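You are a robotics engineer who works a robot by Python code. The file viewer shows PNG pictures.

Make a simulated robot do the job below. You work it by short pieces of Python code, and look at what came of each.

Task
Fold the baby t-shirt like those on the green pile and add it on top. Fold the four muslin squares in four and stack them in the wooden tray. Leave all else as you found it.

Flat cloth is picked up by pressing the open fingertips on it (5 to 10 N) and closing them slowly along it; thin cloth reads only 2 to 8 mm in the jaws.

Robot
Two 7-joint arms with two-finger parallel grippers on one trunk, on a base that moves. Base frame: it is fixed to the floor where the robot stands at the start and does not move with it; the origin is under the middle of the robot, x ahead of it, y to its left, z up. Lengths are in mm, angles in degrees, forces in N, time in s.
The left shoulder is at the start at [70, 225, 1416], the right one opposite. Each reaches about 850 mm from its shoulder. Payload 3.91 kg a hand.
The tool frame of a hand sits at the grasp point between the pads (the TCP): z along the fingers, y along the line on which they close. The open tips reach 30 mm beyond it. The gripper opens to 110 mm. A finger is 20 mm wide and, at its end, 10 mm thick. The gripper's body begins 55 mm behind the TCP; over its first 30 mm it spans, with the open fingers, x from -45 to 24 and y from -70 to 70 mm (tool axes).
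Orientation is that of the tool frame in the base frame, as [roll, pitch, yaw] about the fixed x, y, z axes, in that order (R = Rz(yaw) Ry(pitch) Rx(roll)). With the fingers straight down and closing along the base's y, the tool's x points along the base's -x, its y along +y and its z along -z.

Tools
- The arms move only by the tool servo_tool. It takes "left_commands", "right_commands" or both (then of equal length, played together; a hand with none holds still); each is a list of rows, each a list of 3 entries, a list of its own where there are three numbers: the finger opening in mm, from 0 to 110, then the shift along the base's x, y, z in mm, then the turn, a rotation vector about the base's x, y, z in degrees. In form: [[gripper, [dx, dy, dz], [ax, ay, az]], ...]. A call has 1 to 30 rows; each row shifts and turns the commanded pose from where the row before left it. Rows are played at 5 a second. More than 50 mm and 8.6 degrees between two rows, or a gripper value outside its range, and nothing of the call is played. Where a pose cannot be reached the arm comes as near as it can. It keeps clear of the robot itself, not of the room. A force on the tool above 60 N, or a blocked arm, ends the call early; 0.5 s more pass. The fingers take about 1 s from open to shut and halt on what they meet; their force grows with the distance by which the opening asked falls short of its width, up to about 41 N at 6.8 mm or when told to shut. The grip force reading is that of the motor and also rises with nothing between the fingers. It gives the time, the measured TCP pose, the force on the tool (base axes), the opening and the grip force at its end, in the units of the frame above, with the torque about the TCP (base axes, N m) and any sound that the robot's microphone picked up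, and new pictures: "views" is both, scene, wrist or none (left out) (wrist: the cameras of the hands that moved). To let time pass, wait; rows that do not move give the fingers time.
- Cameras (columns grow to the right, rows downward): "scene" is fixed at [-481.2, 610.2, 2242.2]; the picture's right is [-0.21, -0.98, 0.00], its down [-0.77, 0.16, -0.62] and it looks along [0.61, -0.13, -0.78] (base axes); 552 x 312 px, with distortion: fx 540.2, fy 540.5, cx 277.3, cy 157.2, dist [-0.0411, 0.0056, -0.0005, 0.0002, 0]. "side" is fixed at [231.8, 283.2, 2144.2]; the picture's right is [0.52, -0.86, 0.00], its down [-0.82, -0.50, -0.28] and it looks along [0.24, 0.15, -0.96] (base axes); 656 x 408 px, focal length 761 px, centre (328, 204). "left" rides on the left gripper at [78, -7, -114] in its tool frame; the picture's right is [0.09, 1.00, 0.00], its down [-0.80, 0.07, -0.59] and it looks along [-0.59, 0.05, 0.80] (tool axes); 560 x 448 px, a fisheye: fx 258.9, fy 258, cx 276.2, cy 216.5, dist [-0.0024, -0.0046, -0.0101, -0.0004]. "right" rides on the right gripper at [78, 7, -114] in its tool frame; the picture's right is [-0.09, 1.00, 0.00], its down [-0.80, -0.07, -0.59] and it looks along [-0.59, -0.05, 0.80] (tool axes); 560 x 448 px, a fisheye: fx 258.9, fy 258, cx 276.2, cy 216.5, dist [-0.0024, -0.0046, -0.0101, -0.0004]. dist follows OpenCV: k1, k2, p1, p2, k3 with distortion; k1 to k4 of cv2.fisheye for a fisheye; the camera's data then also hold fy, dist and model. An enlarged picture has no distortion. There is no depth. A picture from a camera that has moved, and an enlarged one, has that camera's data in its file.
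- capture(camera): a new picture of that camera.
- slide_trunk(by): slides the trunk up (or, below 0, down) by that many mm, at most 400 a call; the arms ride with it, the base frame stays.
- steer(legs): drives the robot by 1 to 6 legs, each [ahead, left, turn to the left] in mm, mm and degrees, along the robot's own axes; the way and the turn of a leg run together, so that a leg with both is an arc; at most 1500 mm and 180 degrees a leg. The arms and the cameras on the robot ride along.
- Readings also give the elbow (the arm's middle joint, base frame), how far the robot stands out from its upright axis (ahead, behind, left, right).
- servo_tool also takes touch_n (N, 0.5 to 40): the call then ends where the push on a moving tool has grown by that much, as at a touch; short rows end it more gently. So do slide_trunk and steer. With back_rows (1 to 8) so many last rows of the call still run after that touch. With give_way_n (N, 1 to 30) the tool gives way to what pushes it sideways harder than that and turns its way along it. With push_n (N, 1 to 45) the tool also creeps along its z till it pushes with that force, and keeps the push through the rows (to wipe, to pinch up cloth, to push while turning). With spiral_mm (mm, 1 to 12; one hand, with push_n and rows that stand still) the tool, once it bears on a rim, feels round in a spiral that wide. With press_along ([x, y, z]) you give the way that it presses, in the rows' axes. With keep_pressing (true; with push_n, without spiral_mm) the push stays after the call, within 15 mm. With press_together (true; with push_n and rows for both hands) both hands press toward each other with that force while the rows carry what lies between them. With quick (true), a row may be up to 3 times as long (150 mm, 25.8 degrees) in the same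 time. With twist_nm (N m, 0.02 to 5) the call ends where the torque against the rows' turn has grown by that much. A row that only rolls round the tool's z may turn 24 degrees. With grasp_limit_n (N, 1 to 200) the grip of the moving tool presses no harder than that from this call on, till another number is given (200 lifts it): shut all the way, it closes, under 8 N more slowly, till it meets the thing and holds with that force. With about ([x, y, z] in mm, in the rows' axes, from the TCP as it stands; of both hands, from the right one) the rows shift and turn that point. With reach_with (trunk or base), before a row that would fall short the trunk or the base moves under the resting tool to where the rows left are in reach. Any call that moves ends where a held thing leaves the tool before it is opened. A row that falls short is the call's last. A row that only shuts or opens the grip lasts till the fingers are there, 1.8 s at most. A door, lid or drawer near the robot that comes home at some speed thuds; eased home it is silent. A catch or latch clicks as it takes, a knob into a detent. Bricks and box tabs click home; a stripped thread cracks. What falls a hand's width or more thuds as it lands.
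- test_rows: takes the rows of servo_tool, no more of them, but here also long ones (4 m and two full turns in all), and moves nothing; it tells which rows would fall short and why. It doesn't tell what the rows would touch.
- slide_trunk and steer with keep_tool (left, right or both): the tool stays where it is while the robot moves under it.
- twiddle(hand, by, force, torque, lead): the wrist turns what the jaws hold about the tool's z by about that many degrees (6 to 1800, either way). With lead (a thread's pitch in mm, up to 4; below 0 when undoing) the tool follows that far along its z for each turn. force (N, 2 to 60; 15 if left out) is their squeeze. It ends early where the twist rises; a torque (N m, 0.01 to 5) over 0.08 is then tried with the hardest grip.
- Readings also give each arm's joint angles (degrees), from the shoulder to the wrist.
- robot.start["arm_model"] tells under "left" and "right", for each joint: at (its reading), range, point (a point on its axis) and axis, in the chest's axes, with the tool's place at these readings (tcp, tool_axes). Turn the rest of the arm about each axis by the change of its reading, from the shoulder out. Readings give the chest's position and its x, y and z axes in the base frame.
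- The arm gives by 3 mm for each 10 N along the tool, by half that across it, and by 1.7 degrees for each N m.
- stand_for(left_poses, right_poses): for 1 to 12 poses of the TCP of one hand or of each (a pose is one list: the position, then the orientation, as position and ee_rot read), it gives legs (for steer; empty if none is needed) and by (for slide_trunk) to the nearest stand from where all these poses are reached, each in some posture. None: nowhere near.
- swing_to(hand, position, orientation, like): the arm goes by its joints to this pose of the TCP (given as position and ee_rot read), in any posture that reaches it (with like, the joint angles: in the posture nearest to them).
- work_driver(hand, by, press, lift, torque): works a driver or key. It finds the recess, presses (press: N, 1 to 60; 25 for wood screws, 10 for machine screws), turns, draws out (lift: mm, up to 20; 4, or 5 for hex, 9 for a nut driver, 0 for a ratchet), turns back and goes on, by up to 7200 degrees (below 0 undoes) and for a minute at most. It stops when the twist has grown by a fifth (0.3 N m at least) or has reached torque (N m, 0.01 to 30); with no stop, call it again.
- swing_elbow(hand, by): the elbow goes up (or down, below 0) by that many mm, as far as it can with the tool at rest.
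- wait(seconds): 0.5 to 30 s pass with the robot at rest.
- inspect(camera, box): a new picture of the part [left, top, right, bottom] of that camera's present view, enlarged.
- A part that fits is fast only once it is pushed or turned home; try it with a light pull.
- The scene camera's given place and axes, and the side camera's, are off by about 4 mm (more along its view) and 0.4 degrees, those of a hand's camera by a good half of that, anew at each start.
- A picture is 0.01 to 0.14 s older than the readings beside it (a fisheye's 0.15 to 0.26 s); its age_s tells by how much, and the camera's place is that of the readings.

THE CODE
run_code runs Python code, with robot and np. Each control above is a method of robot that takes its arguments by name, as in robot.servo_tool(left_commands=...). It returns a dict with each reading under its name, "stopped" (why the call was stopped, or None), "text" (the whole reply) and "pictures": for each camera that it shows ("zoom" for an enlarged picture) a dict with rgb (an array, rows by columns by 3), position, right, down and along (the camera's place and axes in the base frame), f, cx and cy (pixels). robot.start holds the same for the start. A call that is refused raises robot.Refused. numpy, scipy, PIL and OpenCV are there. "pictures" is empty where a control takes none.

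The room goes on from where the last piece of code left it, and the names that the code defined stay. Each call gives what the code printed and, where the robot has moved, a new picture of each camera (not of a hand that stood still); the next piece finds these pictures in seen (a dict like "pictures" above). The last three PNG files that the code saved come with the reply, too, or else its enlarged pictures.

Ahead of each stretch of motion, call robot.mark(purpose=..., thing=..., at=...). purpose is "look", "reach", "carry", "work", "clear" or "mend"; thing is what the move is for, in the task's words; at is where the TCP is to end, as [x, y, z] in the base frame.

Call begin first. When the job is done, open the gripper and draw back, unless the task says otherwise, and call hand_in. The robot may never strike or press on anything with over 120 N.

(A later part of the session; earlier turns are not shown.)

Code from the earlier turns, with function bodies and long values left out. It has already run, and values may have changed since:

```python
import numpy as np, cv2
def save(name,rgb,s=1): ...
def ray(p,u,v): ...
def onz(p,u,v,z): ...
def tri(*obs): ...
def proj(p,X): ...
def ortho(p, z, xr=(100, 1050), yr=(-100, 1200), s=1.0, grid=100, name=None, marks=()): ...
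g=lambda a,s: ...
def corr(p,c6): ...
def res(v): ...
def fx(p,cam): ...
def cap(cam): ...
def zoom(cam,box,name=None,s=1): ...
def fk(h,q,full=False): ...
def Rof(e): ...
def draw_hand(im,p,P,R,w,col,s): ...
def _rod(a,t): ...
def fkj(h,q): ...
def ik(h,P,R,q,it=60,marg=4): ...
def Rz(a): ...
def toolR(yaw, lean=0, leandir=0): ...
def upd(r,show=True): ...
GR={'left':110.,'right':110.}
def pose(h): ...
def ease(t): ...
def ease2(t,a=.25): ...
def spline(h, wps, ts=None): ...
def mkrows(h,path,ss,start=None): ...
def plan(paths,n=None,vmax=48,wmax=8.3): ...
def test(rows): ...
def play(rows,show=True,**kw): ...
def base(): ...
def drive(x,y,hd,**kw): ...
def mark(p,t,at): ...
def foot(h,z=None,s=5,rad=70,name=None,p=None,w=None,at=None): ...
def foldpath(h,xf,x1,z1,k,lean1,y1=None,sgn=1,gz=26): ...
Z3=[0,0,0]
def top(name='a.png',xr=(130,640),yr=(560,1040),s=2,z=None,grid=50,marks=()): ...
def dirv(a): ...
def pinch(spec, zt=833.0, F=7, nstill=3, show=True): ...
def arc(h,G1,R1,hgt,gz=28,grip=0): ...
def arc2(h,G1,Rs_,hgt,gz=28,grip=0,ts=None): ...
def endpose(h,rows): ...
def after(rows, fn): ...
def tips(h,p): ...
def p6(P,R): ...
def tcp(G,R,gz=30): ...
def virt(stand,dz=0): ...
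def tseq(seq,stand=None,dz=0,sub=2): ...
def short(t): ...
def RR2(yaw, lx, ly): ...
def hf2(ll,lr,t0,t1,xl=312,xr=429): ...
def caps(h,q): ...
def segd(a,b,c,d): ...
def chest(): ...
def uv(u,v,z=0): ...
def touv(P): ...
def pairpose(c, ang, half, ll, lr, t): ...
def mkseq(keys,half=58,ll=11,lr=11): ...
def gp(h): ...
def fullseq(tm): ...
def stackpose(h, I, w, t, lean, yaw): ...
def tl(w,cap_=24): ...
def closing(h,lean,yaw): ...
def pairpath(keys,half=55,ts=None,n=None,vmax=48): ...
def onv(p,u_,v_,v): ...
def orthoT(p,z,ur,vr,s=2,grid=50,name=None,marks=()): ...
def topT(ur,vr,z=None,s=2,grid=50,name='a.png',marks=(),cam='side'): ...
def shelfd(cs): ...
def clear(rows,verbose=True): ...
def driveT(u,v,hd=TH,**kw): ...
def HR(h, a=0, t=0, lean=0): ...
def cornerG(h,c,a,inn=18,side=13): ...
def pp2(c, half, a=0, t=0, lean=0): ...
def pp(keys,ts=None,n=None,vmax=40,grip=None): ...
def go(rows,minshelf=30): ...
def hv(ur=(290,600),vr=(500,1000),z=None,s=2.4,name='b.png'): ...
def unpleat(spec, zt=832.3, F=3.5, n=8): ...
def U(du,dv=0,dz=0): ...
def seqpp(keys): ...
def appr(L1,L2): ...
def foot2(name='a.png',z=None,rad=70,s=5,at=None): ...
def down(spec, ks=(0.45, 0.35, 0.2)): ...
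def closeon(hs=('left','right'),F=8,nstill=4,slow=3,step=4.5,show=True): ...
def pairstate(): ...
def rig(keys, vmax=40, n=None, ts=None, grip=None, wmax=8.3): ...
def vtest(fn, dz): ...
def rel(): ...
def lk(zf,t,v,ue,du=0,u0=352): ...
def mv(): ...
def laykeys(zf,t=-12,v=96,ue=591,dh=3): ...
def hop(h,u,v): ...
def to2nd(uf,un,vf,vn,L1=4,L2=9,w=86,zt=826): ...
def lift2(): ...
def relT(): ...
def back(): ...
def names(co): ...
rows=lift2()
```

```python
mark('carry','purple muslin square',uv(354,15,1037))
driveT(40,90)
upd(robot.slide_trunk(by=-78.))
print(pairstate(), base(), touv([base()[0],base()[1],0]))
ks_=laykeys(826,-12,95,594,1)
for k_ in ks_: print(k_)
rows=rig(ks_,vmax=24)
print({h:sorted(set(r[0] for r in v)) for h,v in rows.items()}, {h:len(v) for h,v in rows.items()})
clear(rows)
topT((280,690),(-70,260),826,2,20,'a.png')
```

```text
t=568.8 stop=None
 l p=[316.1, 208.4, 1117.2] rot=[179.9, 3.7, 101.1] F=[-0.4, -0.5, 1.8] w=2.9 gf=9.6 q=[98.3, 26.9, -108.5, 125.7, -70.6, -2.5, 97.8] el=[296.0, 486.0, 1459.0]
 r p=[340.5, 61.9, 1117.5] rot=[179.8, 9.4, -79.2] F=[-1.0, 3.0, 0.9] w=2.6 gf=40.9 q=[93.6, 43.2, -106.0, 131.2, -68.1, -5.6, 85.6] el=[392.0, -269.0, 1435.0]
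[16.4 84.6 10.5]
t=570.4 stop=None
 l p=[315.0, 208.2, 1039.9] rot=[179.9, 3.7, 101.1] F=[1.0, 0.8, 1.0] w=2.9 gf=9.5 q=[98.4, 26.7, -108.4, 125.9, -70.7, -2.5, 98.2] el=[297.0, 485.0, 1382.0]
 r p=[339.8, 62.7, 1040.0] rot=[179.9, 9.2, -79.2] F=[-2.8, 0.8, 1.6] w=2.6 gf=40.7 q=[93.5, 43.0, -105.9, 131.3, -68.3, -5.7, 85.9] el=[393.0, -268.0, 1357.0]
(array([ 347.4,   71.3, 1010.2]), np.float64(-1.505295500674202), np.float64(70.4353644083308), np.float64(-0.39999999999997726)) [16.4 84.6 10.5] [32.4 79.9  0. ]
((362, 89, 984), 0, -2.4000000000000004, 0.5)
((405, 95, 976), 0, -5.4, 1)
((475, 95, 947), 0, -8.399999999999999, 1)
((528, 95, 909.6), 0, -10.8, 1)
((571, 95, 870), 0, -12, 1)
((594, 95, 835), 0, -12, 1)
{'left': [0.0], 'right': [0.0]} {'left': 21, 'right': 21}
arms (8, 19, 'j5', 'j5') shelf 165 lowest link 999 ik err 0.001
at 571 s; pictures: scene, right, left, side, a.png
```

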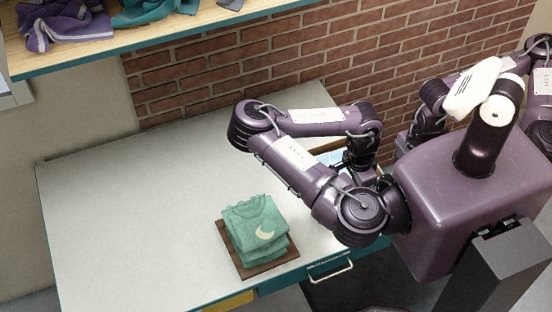

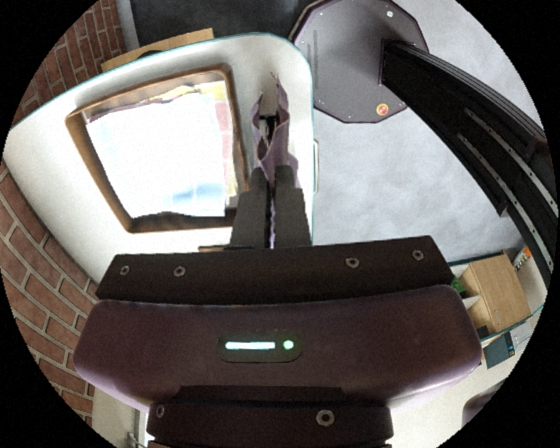

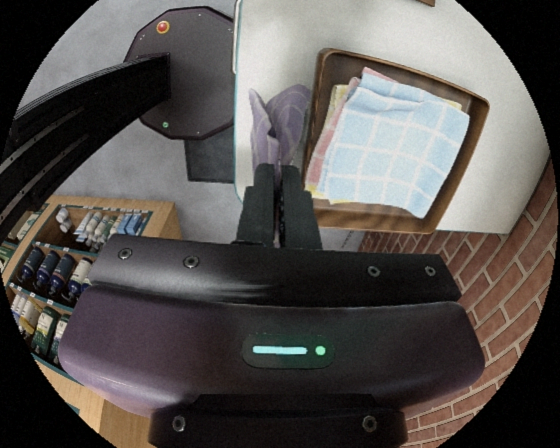

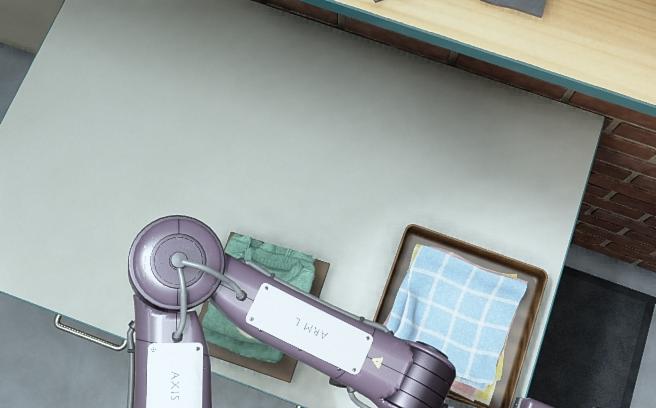

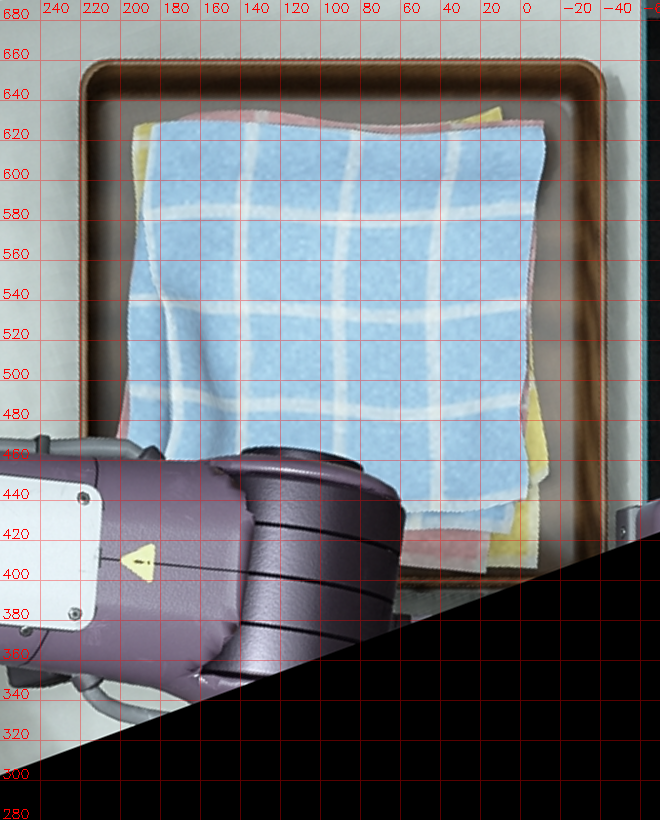

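```python
mark('carry','purple muslin square',uv(588,20,864))
go(rows)
print(pairstate())
hv((370,690),(-70,250),828,2.2,'b.png')
```

```text
arms (8, 19, 'j5', 'j5') shelf 165 lowest link 999 ik err 0.001
21 rows: every row is in reach
t=575.2 stop=None
 l p=[557.4, 280.5, 864.5] rot=[-168.3, 3.7, 103.2] F=[-0.1, -2.8, 1.9] w=3.2 gf=10.3 q=[72.4, -11.0, -145.4, 19.0, -54.6, 49.3, 52.0] el=[330.0, 302.0, 1243.0]
 r p=[586.3, 134.9, 864.3] rot=[167.9, 9.5, -79.6] F=[-2.0, 2.3, 1.8] w=2.6 gf=41.2 q=[70.7, -11.2, -144.1, 16.0, -50.1, 53.5, 49.7] el=[383.0, -6.0, 1235.0]
 | left joints allow a turn about the tool's z of: [230.0, -130.0] / right joints allow a turn about the tool's z of: [120.0, -230.0]
(array([595. ,  95.1, 835.3]), np.float64(0.04052034650701335), np.float64(70.70248555378659), np.float64(-0.1999999999999318))
at 575 s; pictures: scene, right, left, side, b.png
```

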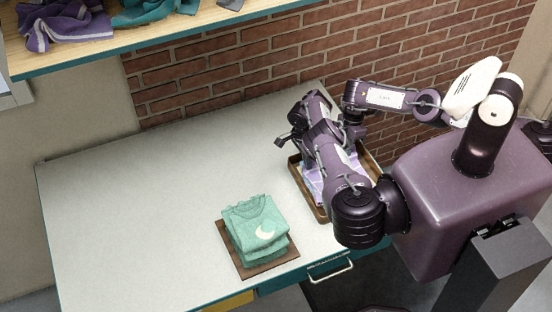

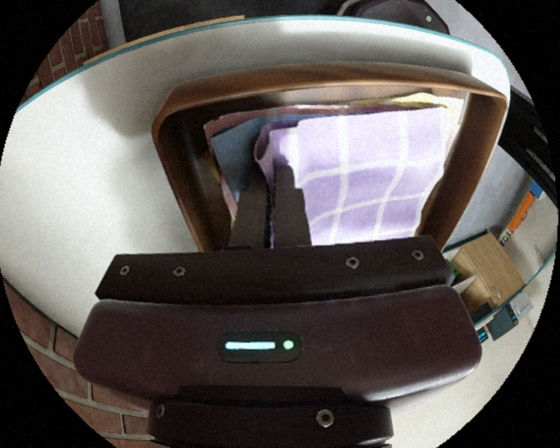

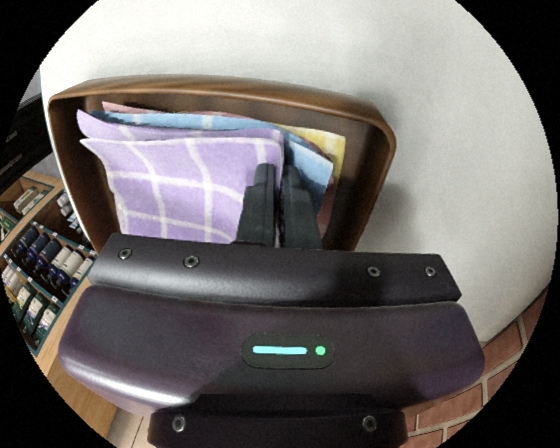

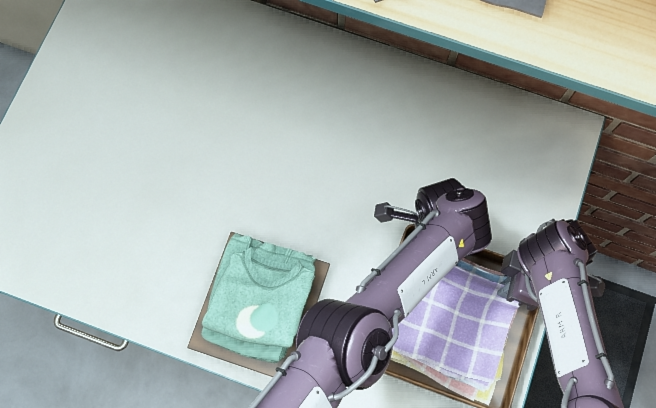

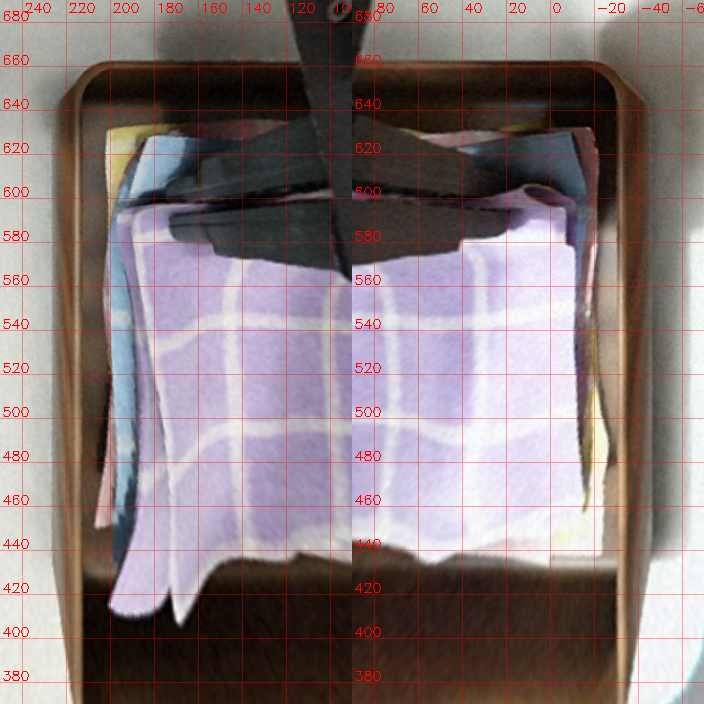

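```python
rows=after(relT(),back)
for h in ('left','right'):
    print(h, touv(np.array(pose(h)[0])+np.sum([r[1] for r in rows[h]],axis=0)), [round(r[0]) for r in rows[h]])
pe=np.array(pose('right')[0])+np.sum([r[1] for r in rows['right']],axis=0)
mark('clear','purple muslin square',pe)
go(rows)
hv((370,690),(-70,250),830,2.2,'b.png')
topT((370,690),(-70,250),830,3,20,'a.png')
```

```text
left [592.3 202.5 974.8] [14, 26, 26, 26, 26, 26, 26, 31, 39, 44]
right [600.3  -7.7 974.8] [14, 26, 26, 26, 26, 26, 26, 31, 39, 44]
arms (4, 7, 'j5', 'j5') shelf 126 lowest link 999 ik err 0.002
10 rows: every row is in reach
t=579.7 stop=None
 l p=[544.9, 312.8, 971.3] rot=[176.4, 4.7, 101.2] F=[-0.1, 0.2, 1.6] w=44.2 gf=0.0 q=[89.5, 22.0, -113.1, 72.9, -62.3, 5.9, 53.8] el=[311.0, 465.0, 1338.0]
 r p=[592.7, 106.6, 971.6] rot=[-176.1, 4.9, -78.7] F=[-1.4, -0.4, 1.5] w=44.2 gf=0.1 q=[87.5, 18.7, -110.7, 68.4, -62.4, 6.3, 51.2] el=[429.0, -148.0, 1328.0]
 | left joints allow a turn about the tool's z of: [240.0, -130.0] / right joints allow a turn about the tool's z of: [130.0, -250.0]
at 580 s; pictures: scene, right, left, side, b.png, a.png
```

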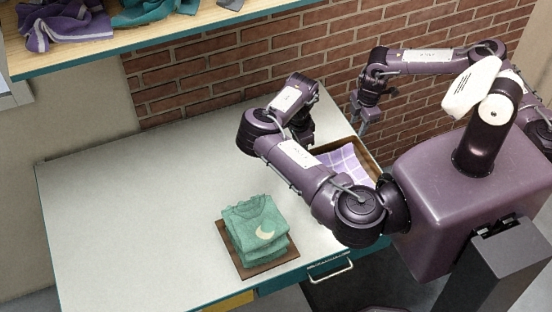

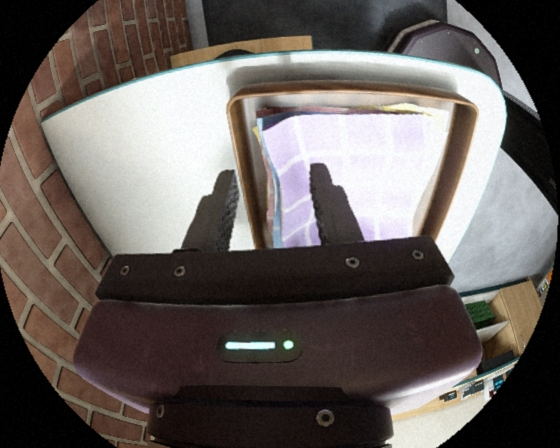

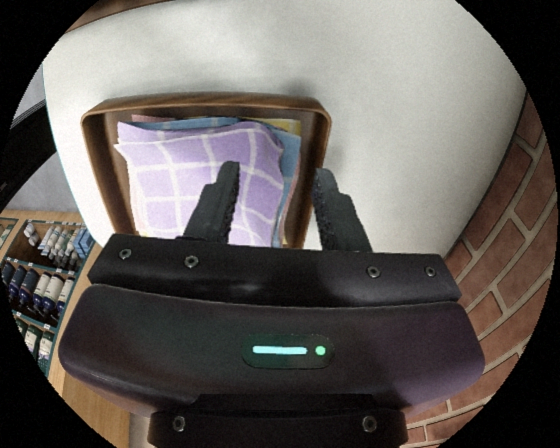

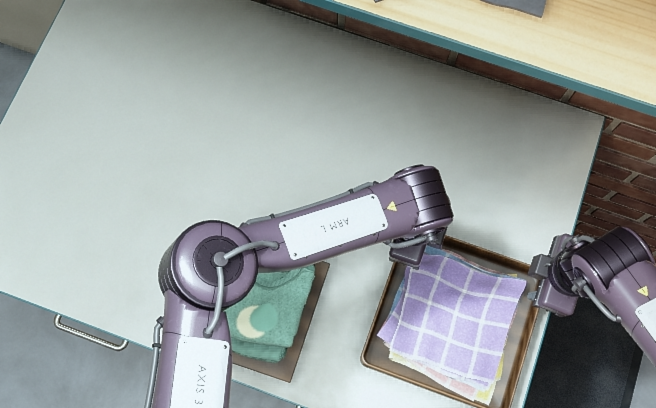

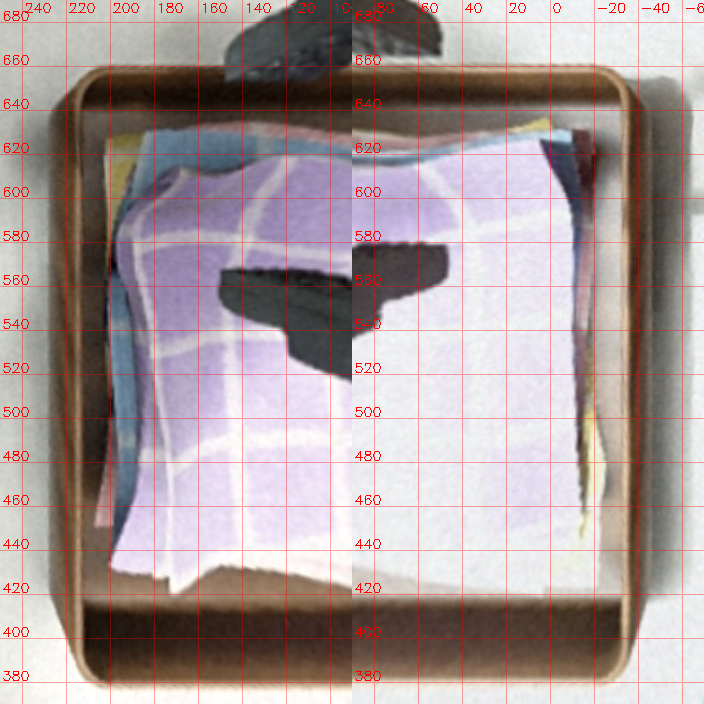

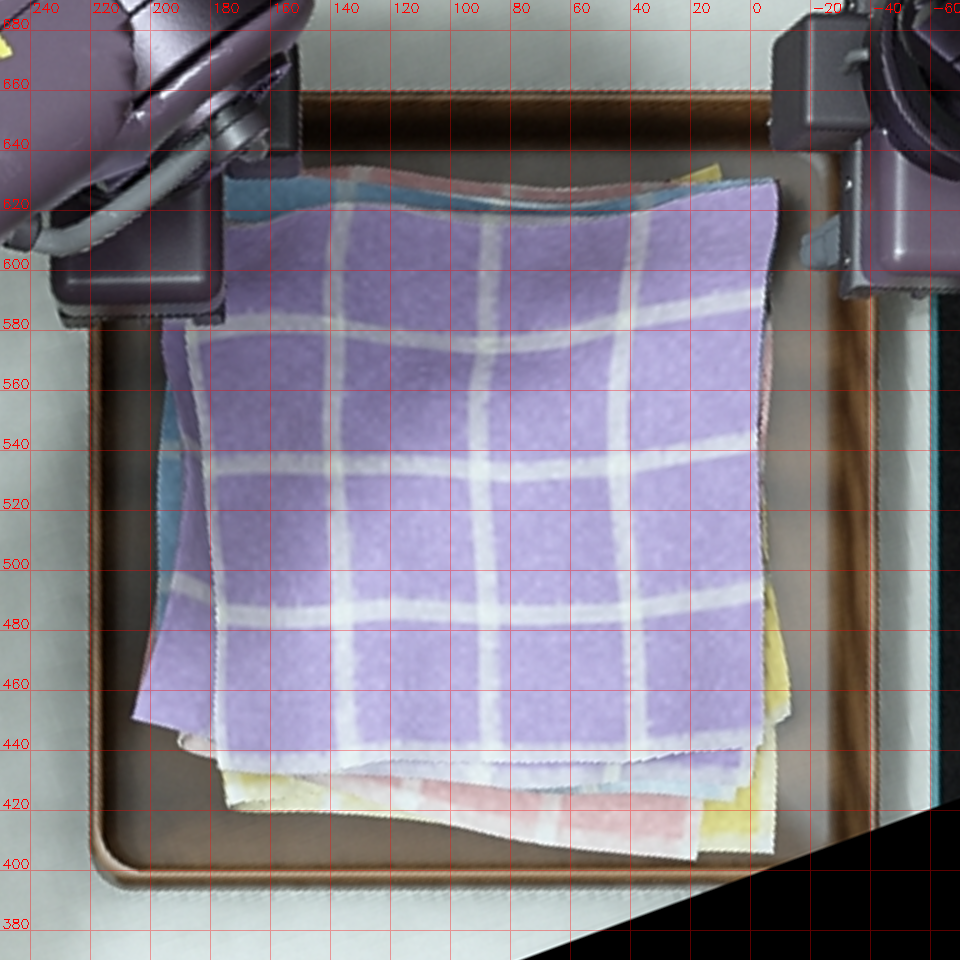

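```python
w_=np.array([.5,.9,1,1,1,1,.9,.5]);w_/=w_.sum()
rows={h:[[44,U(-300*k,0,60*k),Z3] for k in w_] for h in ('left','right')}
pe=np.array(pose('right')[0])+np.sum([r[1] for r in rows['right']],axis=0)
mark('clear','muslin squares in the wooden tray',pe)
go(rows)
topT((280,690),(-70,560),850,2,50,'a.png')
zoom('scene',[190,110,410,300],'b.png')
save('c.png',robot.start['pictures']['scene']['rgb'],2)
```

```text
arms (112, 7, 'j6', 'j6') shelf 136 lowest link 1115 ik err 0.0
8 rows: every row is in reach
t=582.6 stop=None
 l p=[249.9, 255.6, 1030.8] rot=[176.4, 4.7, 101.2] F=[1.1, 1.0, 1.4] w=44.2 gf=0.0 q=[80.6, 42.3, -96.1, 141.3, -84.1, -17.8, 99.0] el=[242.0, 546.0, 1307.0]
 r p=[297.1, 49.2, 1031.1] rot=[-176.0, 4.9, -78.8] F=[0.1, 0.5, 1.4] w=44.2 gf=0.0 q=[94.7, 37.7, -110.1, 139.7, -70.8, -14.9, 98.3] el=[405.0, -244.0, 1361.0]
 | left joints allow a turn about the tool's z of: [270.0, -70.0] / right joints allow a turn about the tool's z of: [70.0, -280.0]
at 583 s; pictures: scene, right, left, side, a.png, b.png, c.png
```

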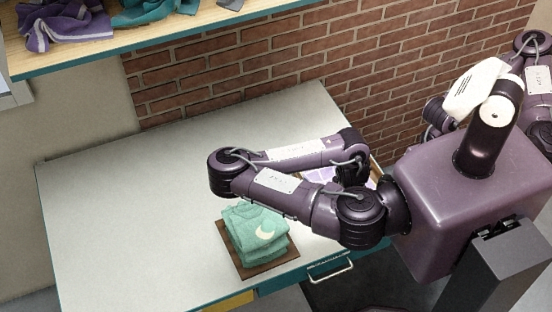

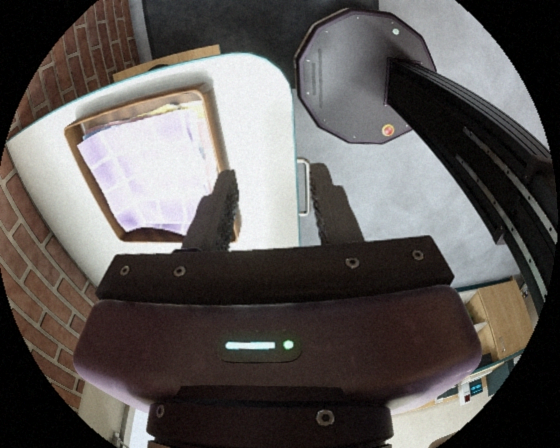

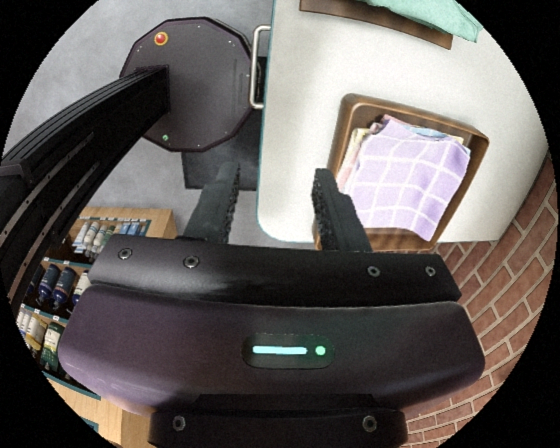

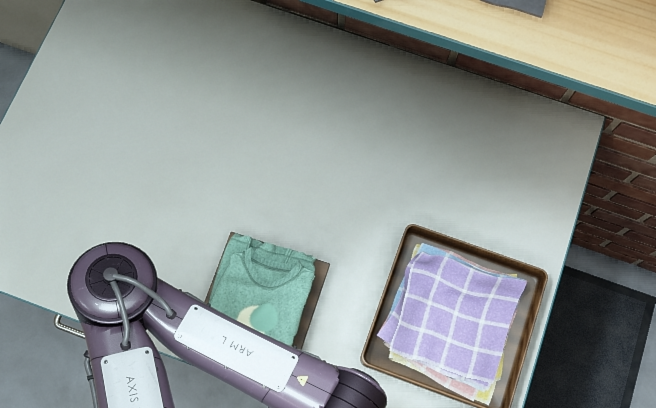

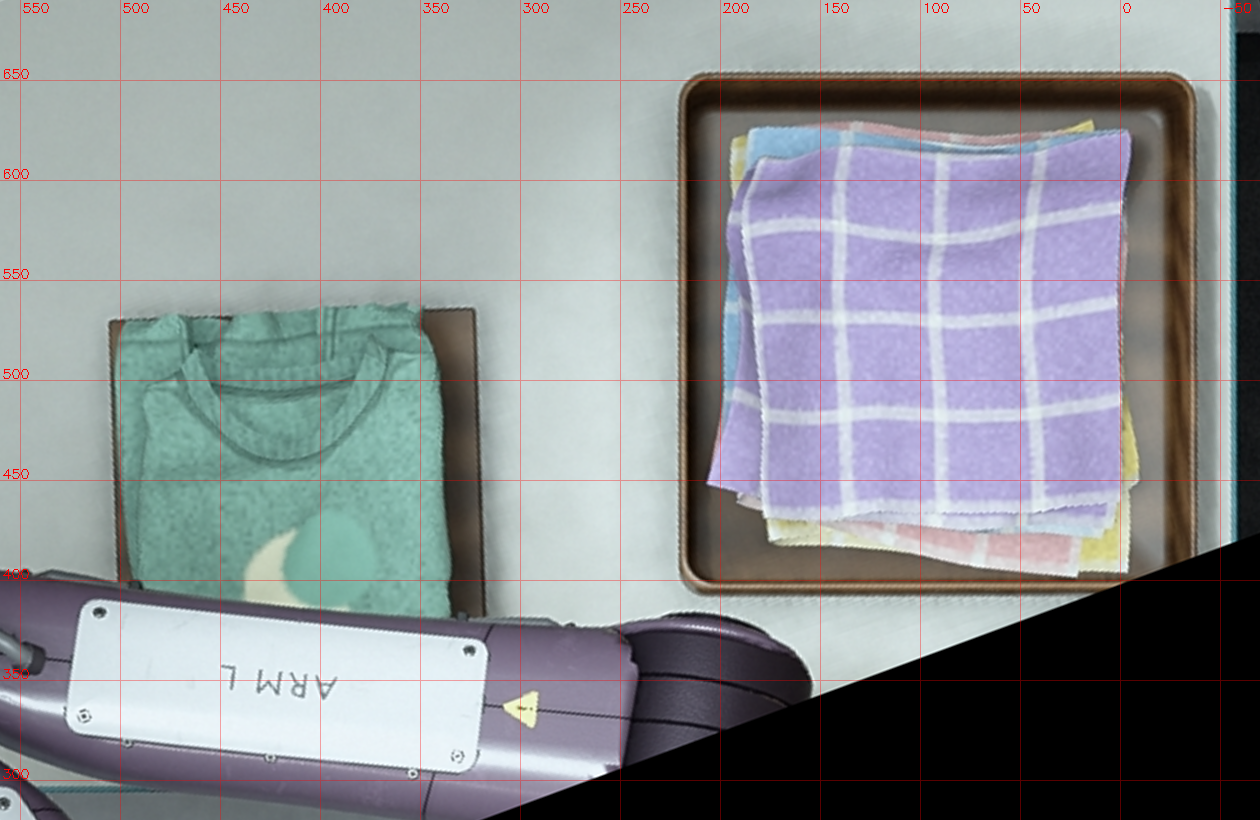

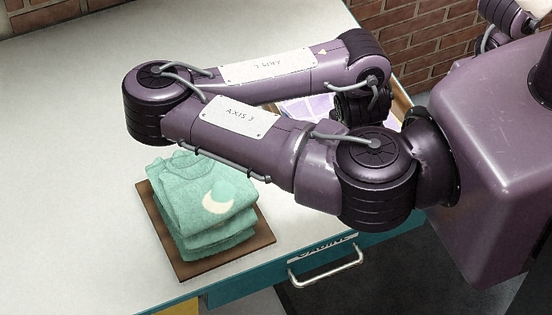

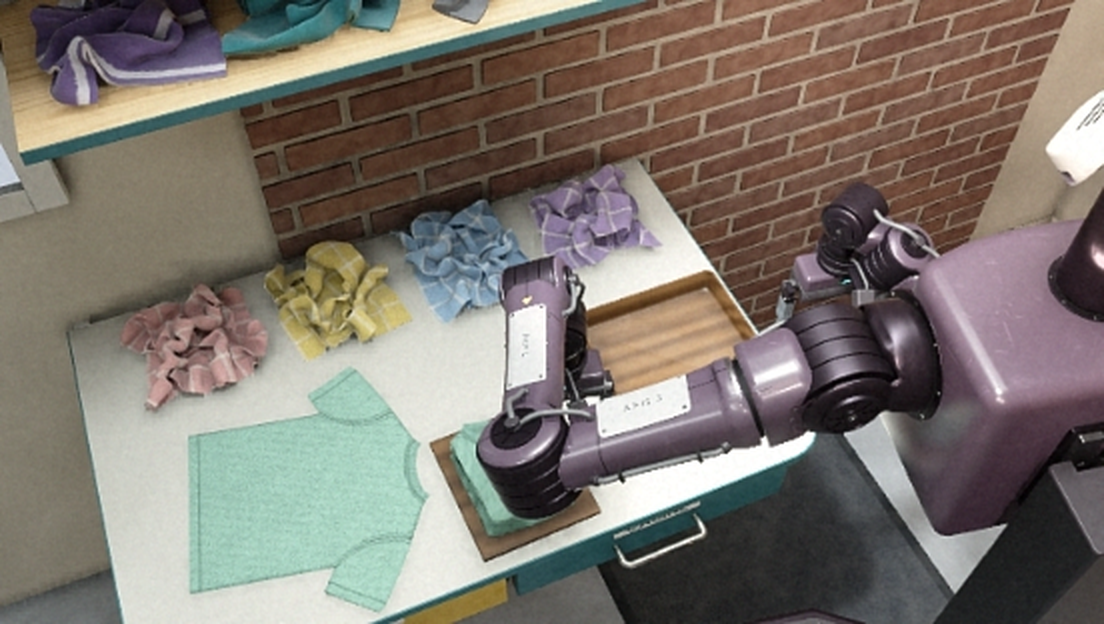

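Request:
hand_in()

```text
Handed in.
```

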